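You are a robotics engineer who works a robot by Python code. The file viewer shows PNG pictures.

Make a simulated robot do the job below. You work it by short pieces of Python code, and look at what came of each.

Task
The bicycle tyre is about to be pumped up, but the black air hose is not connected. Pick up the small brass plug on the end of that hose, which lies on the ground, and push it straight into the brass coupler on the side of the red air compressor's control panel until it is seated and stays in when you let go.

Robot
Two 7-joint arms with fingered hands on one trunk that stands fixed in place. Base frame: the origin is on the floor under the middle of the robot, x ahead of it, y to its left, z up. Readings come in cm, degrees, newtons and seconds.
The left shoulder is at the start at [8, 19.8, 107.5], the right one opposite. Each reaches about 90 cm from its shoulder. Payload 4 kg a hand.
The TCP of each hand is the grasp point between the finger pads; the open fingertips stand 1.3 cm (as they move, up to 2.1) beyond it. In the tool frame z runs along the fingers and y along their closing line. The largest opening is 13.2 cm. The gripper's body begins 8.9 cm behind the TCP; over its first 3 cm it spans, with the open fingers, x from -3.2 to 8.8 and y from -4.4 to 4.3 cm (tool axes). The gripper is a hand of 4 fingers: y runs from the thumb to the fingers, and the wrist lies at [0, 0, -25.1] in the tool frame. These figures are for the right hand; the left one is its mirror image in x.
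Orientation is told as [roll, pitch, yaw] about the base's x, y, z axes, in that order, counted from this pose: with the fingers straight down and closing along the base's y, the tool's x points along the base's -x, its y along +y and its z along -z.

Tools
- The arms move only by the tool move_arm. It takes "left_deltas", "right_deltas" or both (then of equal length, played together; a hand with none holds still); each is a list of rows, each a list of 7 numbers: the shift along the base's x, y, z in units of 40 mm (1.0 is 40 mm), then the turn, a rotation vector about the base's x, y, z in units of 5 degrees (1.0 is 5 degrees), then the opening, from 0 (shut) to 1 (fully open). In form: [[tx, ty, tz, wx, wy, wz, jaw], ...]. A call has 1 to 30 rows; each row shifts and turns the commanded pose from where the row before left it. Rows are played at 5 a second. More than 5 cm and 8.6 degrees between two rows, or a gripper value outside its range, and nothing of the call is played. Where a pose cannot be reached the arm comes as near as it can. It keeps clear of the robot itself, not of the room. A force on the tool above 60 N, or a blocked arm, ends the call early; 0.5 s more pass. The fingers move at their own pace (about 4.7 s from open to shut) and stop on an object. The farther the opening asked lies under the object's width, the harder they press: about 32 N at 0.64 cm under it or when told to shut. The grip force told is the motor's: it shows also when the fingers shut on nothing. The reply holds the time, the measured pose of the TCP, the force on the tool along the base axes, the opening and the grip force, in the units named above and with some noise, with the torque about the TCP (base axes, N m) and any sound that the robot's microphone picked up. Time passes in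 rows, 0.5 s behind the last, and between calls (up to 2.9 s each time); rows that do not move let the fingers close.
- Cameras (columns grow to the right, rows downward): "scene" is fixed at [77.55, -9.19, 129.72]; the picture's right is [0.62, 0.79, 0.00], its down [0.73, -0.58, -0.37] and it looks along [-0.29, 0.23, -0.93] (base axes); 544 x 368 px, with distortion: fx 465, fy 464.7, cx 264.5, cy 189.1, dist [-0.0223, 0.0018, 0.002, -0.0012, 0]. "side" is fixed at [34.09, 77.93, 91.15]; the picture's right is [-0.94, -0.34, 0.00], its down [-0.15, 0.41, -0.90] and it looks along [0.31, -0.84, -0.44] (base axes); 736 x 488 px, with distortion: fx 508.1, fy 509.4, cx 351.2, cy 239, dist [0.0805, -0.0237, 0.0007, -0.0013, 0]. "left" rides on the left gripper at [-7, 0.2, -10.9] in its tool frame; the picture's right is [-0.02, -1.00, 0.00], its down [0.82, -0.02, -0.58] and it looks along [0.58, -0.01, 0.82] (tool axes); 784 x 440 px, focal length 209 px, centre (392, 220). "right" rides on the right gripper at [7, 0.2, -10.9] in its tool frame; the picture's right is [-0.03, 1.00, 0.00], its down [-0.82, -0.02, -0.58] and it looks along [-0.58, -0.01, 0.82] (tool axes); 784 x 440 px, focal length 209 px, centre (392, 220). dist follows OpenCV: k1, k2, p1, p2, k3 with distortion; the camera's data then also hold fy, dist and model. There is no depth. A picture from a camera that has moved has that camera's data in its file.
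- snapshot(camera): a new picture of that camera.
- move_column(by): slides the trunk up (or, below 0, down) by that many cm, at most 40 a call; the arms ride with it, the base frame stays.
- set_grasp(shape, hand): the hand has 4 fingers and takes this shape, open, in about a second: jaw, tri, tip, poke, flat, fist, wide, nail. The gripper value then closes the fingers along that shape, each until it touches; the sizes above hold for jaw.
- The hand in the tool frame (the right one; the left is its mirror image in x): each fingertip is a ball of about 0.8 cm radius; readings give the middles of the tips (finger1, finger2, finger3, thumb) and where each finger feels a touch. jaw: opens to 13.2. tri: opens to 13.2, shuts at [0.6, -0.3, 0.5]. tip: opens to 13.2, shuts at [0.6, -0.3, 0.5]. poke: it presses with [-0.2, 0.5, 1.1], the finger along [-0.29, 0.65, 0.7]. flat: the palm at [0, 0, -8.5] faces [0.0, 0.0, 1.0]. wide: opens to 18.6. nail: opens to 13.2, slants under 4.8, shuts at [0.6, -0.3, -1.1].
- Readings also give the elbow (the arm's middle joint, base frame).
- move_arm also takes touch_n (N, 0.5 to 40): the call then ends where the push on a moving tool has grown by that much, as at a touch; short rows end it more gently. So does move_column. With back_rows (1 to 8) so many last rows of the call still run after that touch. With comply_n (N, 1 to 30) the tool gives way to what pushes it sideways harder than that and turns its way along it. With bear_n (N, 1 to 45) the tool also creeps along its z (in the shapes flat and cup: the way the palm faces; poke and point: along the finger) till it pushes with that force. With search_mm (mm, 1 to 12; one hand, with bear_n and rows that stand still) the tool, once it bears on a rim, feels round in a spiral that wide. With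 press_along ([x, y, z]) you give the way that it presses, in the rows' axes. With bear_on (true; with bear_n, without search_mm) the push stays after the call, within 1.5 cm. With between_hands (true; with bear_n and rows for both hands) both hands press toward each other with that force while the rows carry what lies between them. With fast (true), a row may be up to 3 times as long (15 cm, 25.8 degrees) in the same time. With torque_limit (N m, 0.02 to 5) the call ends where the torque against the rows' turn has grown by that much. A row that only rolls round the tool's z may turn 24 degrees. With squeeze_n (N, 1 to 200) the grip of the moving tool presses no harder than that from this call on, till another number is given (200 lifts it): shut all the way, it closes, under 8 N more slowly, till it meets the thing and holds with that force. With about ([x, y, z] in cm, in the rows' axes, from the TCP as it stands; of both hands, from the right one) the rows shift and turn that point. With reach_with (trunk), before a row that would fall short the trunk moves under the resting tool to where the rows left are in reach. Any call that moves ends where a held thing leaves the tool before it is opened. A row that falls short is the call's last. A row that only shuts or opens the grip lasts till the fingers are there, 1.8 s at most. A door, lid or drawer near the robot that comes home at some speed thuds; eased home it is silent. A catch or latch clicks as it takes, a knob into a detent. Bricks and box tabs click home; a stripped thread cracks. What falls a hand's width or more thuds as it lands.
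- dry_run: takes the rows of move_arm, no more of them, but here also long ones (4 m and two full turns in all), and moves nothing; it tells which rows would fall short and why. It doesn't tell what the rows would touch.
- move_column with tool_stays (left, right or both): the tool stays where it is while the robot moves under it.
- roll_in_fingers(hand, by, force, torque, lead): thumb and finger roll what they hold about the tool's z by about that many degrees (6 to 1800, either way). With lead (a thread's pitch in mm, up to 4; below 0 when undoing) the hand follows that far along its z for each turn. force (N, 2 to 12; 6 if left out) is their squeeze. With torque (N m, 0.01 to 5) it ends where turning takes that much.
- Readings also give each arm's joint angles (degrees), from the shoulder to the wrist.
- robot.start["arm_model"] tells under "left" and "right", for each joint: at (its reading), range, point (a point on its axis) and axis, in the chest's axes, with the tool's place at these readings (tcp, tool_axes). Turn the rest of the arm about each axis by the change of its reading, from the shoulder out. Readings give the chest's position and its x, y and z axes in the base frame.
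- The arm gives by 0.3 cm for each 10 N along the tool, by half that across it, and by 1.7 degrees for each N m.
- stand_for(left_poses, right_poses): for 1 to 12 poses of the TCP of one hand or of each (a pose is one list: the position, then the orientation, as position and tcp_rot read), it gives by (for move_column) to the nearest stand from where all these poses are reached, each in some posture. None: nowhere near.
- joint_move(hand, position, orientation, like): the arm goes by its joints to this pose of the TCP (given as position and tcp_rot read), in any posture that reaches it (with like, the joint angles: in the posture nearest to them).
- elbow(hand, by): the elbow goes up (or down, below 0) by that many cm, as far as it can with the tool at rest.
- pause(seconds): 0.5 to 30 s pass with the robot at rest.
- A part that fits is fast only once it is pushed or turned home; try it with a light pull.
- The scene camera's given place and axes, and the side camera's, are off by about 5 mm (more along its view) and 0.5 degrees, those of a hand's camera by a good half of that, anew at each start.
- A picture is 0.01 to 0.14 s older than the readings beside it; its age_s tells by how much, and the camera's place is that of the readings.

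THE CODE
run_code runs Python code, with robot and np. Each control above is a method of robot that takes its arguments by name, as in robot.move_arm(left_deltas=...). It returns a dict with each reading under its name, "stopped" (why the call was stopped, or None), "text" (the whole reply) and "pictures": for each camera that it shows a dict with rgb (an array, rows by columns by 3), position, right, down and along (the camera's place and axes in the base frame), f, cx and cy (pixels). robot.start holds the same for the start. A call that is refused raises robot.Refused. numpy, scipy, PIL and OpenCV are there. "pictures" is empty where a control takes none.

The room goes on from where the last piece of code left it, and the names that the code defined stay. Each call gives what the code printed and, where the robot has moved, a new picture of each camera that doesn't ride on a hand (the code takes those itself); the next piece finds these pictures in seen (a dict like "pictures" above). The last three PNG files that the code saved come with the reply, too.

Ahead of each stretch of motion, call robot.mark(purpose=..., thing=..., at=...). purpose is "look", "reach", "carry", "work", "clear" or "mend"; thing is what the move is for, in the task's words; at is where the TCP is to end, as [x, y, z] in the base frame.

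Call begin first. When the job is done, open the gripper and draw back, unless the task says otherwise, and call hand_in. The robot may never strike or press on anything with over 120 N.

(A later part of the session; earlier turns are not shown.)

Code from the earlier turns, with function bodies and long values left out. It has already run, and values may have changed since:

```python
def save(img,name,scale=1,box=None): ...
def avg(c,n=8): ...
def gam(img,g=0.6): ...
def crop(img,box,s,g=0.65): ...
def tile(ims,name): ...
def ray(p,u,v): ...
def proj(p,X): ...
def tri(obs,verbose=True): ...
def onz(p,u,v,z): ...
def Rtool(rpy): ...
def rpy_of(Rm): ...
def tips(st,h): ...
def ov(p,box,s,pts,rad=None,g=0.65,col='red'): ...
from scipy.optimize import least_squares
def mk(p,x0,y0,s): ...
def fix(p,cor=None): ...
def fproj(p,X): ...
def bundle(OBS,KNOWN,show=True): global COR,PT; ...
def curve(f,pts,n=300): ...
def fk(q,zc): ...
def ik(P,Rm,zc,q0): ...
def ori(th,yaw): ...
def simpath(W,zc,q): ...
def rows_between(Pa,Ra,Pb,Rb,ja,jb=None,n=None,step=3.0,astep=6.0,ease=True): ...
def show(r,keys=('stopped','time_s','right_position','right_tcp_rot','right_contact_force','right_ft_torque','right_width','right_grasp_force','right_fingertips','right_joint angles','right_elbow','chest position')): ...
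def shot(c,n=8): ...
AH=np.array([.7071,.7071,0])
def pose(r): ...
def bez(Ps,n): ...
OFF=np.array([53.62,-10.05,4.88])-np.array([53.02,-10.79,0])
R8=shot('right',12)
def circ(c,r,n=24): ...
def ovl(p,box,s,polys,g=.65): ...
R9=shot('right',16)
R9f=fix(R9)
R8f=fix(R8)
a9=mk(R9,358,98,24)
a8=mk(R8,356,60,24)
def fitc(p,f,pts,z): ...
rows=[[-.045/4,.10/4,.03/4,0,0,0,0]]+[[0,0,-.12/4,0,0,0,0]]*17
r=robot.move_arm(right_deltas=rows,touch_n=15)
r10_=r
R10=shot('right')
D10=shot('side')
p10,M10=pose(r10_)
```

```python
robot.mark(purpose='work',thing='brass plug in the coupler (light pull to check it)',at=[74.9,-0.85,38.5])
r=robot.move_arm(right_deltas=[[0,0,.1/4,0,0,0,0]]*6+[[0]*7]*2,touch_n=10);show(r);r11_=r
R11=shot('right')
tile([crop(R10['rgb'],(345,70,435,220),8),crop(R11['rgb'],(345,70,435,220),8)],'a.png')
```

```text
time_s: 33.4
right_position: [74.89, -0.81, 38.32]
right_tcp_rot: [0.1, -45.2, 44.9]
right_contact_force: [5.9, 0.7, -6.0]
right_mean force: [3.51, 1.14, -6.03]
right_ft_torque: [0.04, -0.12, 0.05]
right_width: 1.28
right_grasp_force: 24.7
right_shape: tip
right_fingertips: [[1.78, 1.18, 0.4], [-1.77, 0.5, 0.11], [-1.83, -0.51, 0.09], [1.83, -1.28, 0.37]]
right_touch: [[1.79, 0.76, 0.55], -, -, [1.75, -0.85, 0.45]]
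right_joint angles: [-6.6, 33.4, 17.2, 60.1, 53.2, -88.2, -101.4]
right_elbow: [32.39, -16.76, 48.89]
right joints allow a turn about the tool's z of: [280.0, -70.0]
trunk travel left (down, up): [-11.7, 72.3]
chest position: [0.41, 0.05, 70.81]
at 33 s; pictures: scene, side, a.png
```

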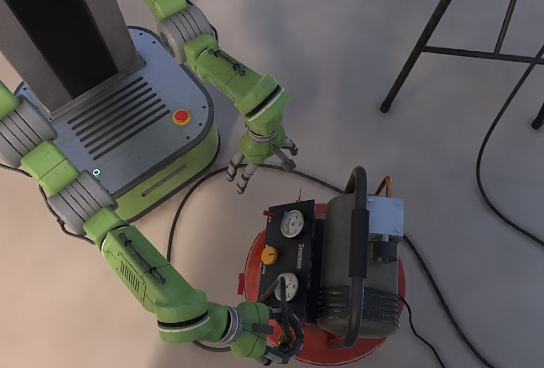

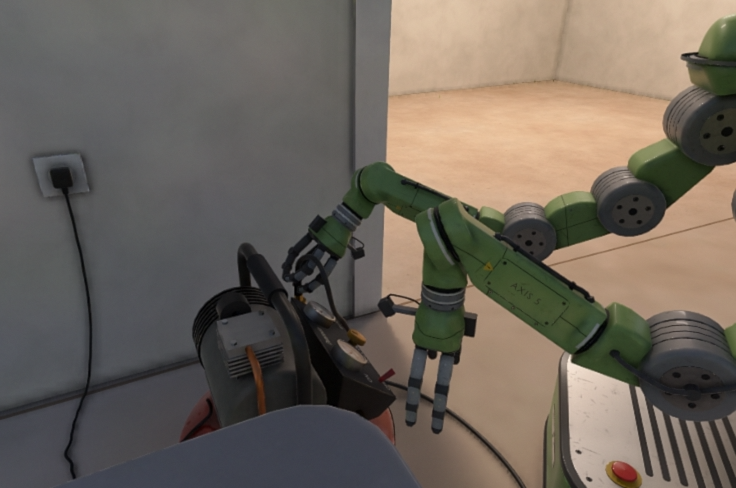

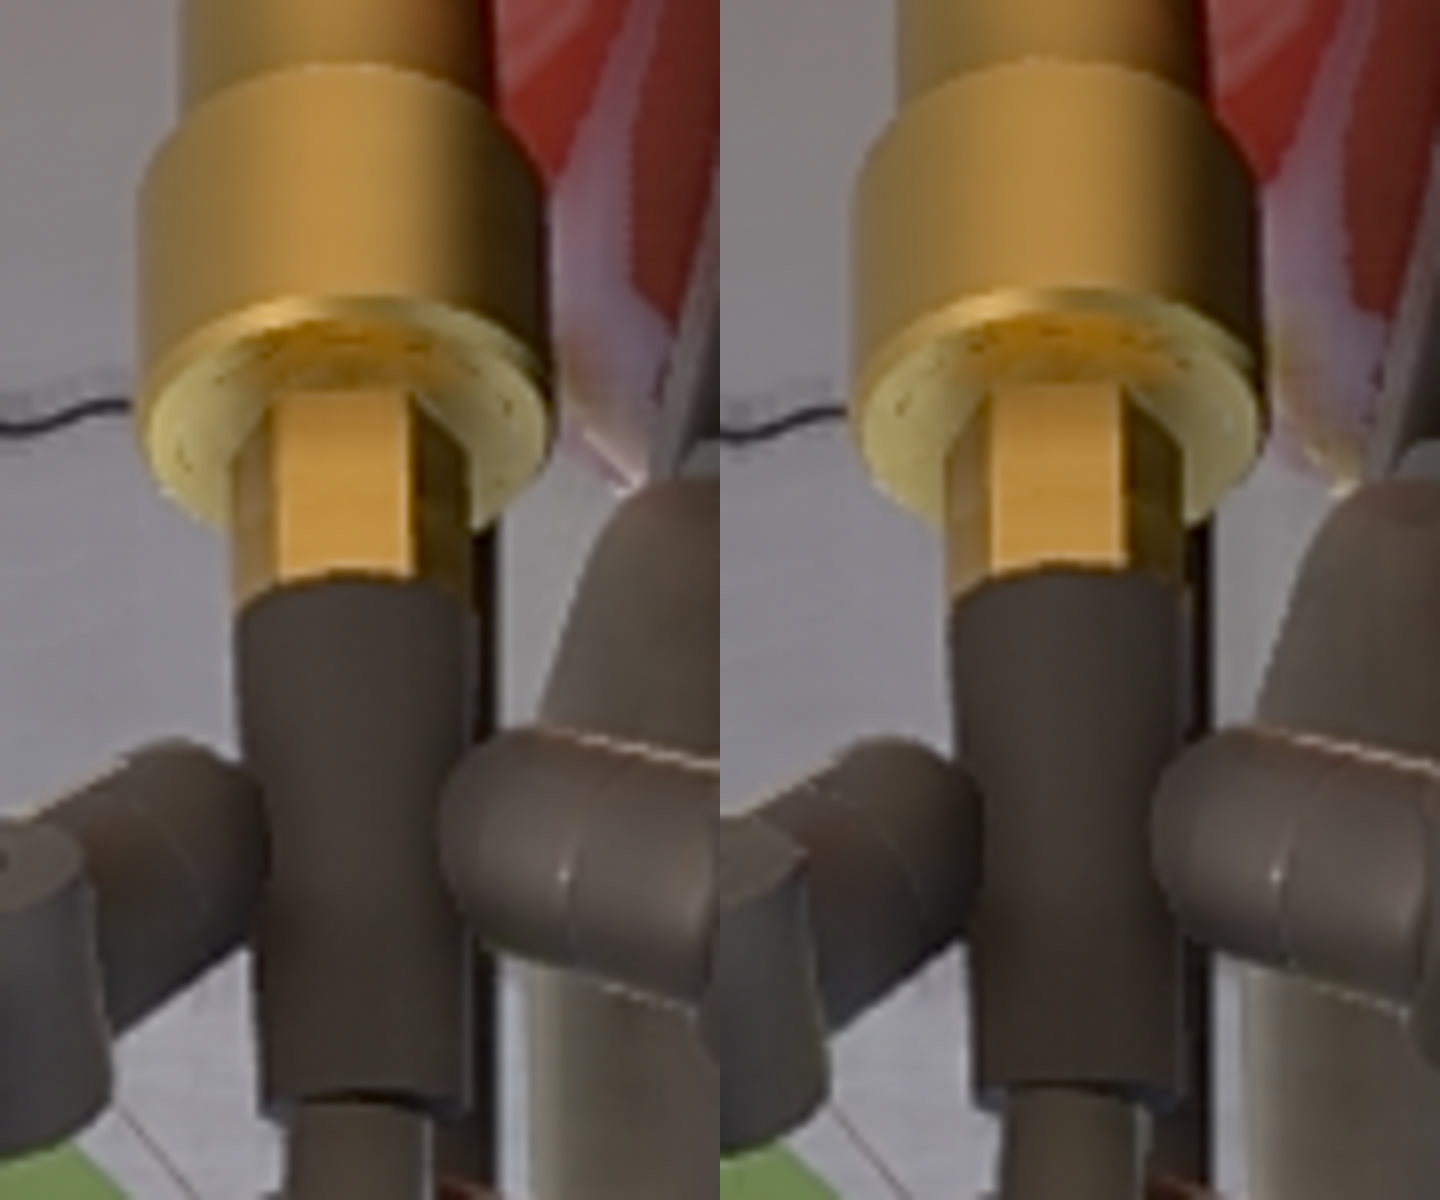

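```python
robot.mark(purpose='clear',thing='brass plug seated in the coupler',at=[67.8,-9.2,54.5])
rows=[[0,0,-.3/4,0,0,0,0]]+[[0,0,0,0,0,0,j] for j in(0.16,0.27)]
p,M=pose(r11_)
path=bez([[0,0,0],-5*AH,-8*AH+[0,0,.3],-11*AH+[.7,-.7,1.2]],9)
r=robot.move_arm(right_deltas=rows);show(r)
if r['right_width']>2.9 and abs(r['right_fingertips'][1][1])>1.9:
    r=robot.move_arm(right_deltas=[list(d/4)+[0,0,0,.27] for d in np.diff(path,axis=0)]);show(r)
r12_=r
R12=shot('right');save(gam(R12['rgb'],.7),'a.png',2)
S12=shot('scene');crop(S12['rgb'],(150,140,420,368),5).save('b.png')
```

```text
time_s: 35.0
right_position: [74.79, -0.88, 38.48]
right_tcp_rot: [0.1, -45.3, 44.9]
right_contact_force: [0.4, -0.7, -0.5]
right_mean force: [-0.31, -0.41, -0.35]
right_ft_torque: [-0.02, 0.01, -0.01]
right_width: 3.49
right_grasp_force: 0.1
right_shape: tip
right_fingertips: [[1.77, 2.66, 0.48], [-1.81, 2.68, 0.48], [-1.74, -2.64, 0.48], [1.83, -2.66, 0.58]]
right_joint angles: [-6.6, 33.4, 17.3, 60.1, 53.2, -88.2, -101.3]
right_elbow: [32.39, -16.76, 48.89]
right joints allow a turn about the tool's z of: [280.0, -70.0]
trunk travel left (down, up): [-11.7, 72.3]
chest position: [0.22, -0.18, 70.77]
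time_s: 37.2
right_position: [67.59, -9.3, 39.69]
right_tcp_rot: [0.0, -45.4, 45.0]
right_contact_force: [-0.4, 0.3, 0.4]
right_ft_torque: [0.0, 0.03, 0.01]
right_width: 3.5
right_grasp_force: 0.2
right_shape: tip
right_fingertips: [[1.77, 2.66, 0.48], [-1.81, 2.68, 0.48], [-1.74, -2.64, 0.48], [1.83, -2.66, 0.58]]
right_joint angles: [2.7, 15.8, 28.0, 76.8, 64.9, -105.0, -96.6]
right_elbow: [26.66, -20.61, 44.89]
right joints allow a turn about the tool's z of: [280.0, -80.0]
trunk travel left (down, up): [-11.7, 72.3]
chest position: [0.2, -0.2, 70.77]
at 37 s; pictures: scene, side, a.png, b.png
```

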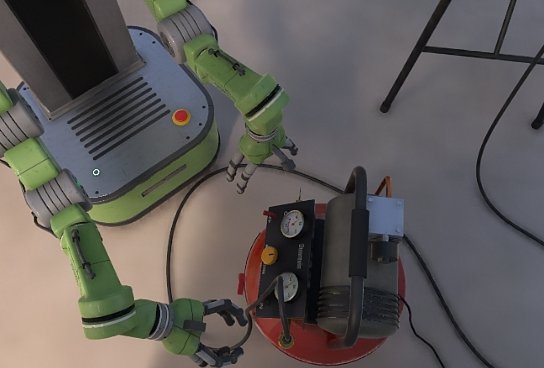

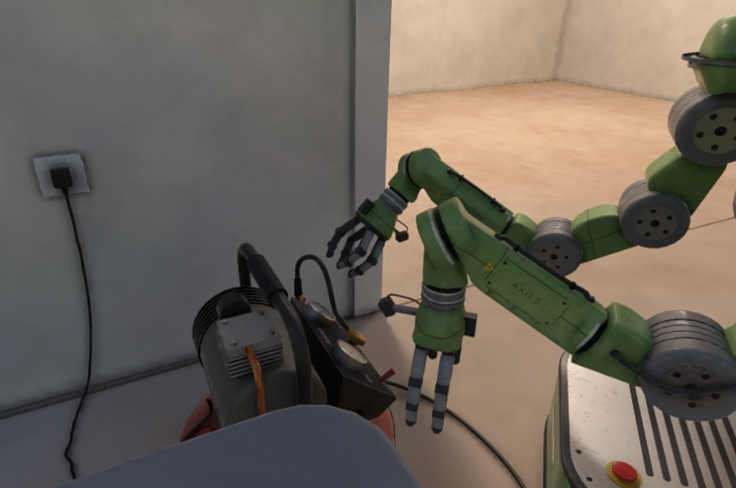

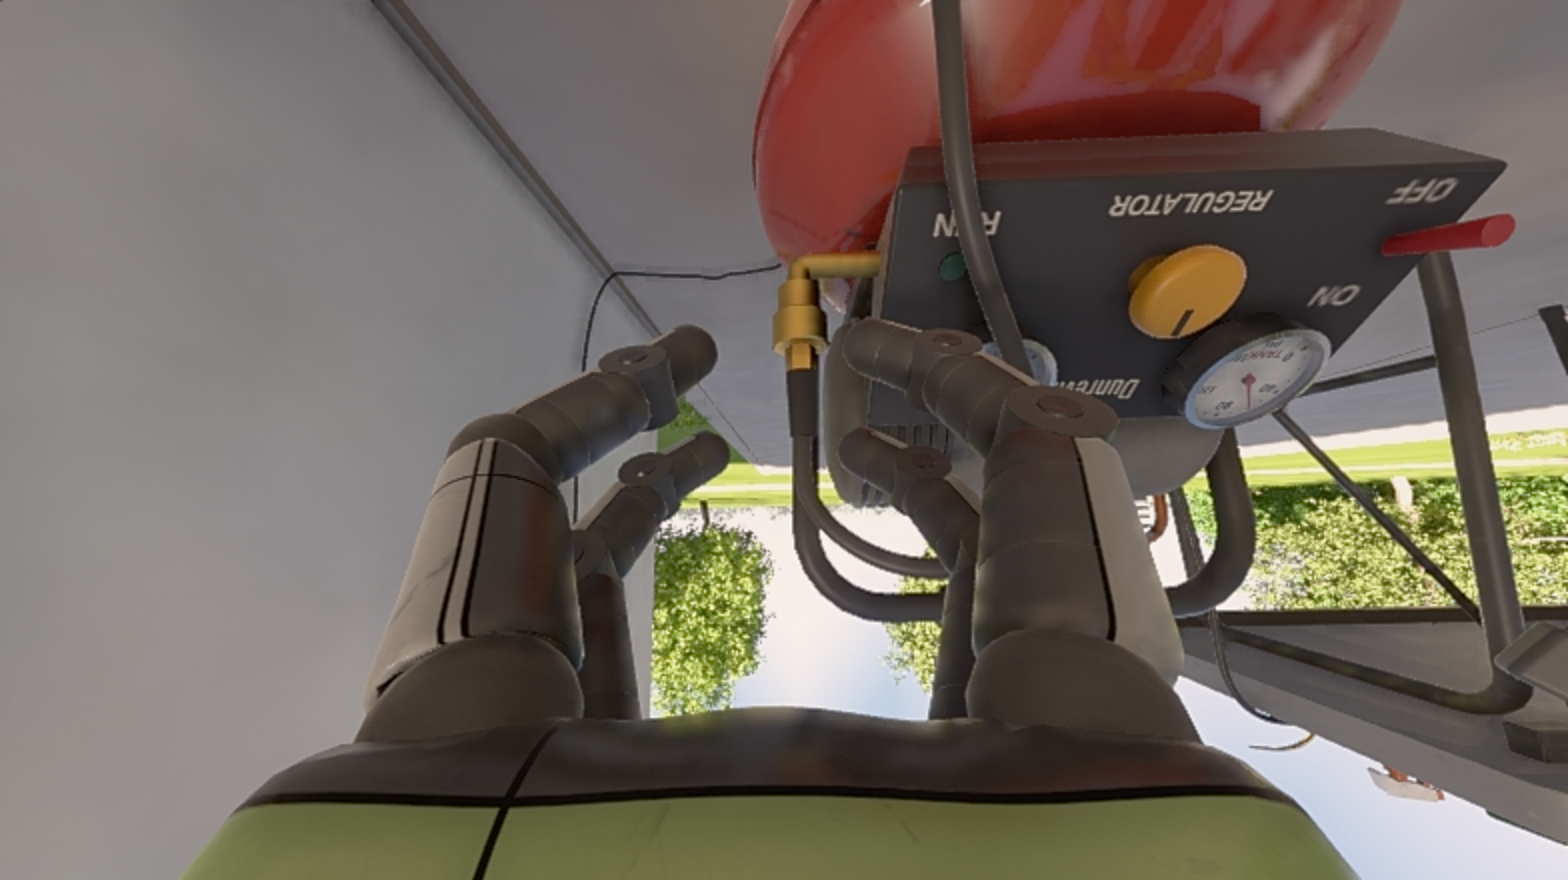

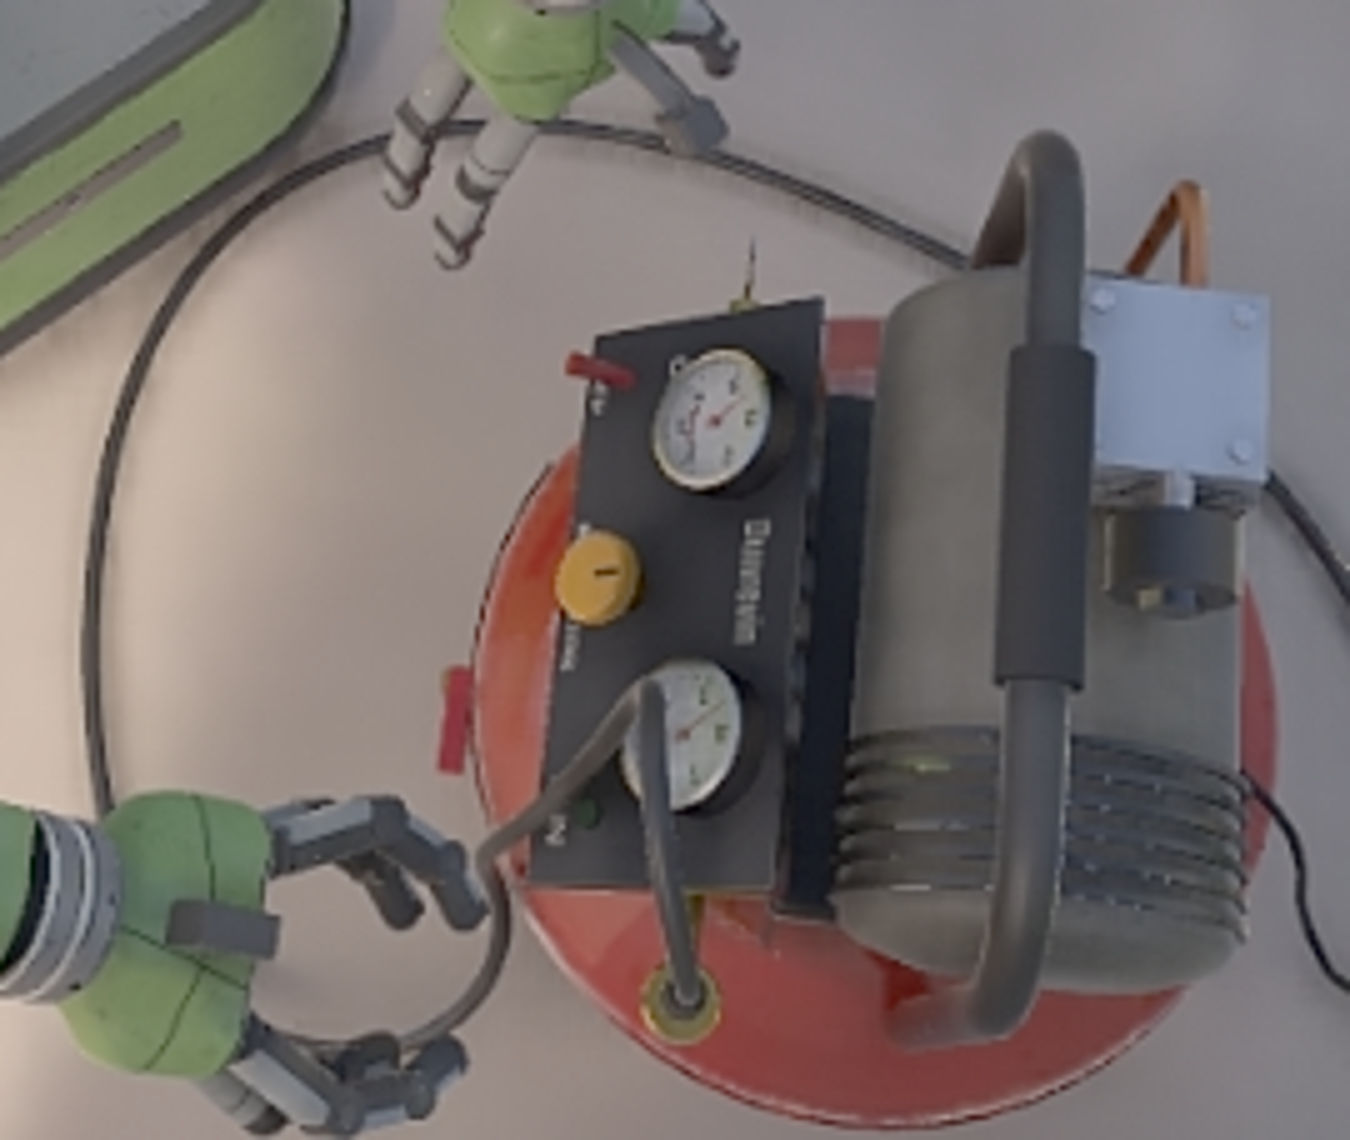

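```python
r=robot.move_column(by=15);show(r)
R13=shot('right');S13=shot('scene');D13=shot('side')
tile([crop(R13['rgb'],(330,0,530,160),4).rotate(180),crop(D13['rgb'],(260,230,400,390),4),crop(S13['rgb'],(240,260,330,368),5)],'a.png')
```

```text
time_s: 39.5
right_position: [67.77, -9.34, 54.53]
right_tcp_rot: [0.1, -45.3, 44.9]
right_contact_force: [-0.7, -0.6, -0.3]
right_ft_torque: [-0.01, 0.01, -0.01]
right_width: 3.5
right_grasp_force: 0.1
right_shape: tip
right_fingertips: [[1.77, 2.66, 0.48], [-1.81, 2.68, 0.48], [-1.74, -2.64, 0.48], [1.83, -2.66, 0.58]]
right_joint angles: [2.8, 16.0, 28.2, 76.4, 65.0, -105.1, -96.5]
right_elbow: [26.9, -20.8, 59.83]
trunk travel left (down, up): [-26.7, 57.3]
chest position: [0.18, -0.06, 85.6]
at 39 s; pictures: scene, side, a.png
```

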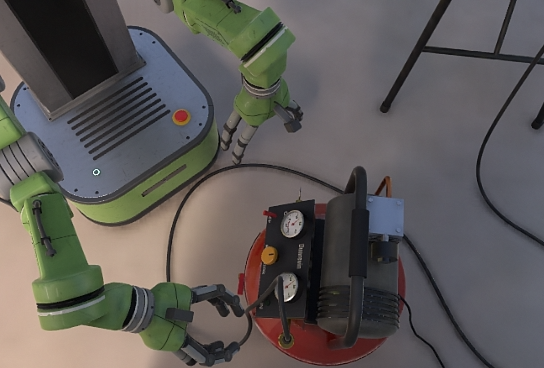

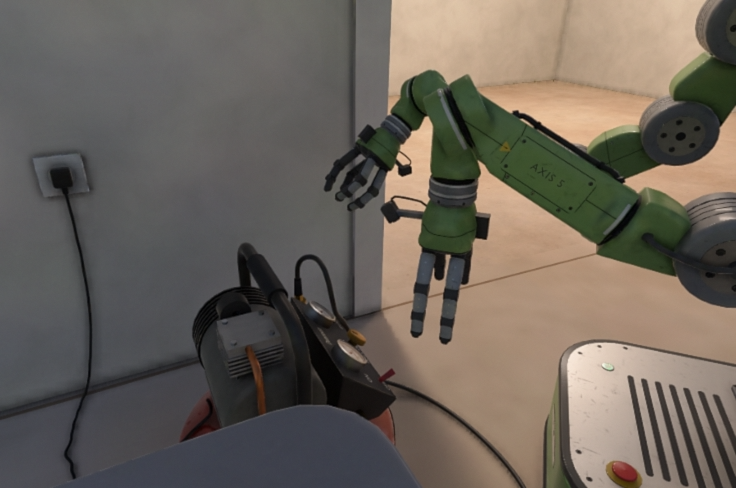

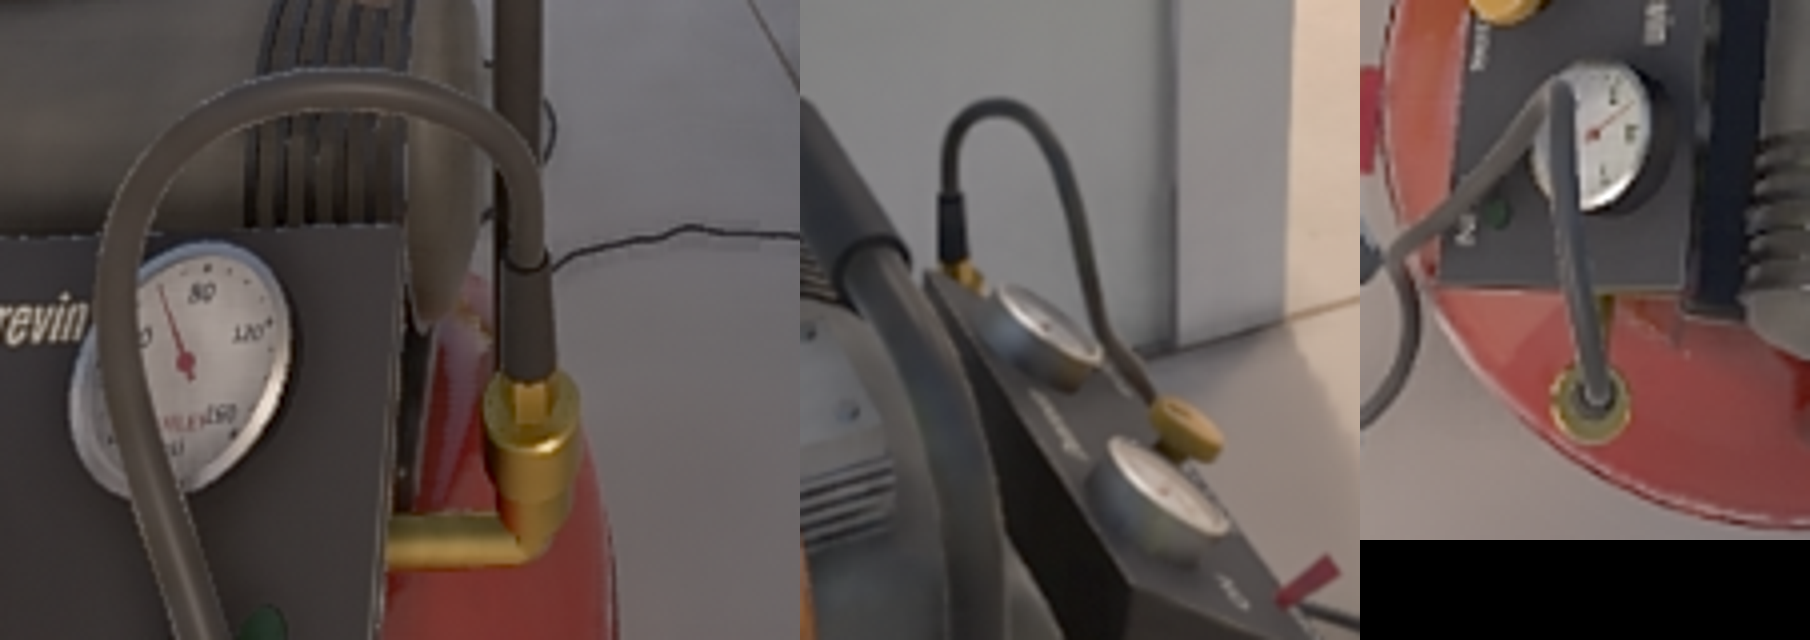

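Request:
hand_in()

```text
Handed in.
```

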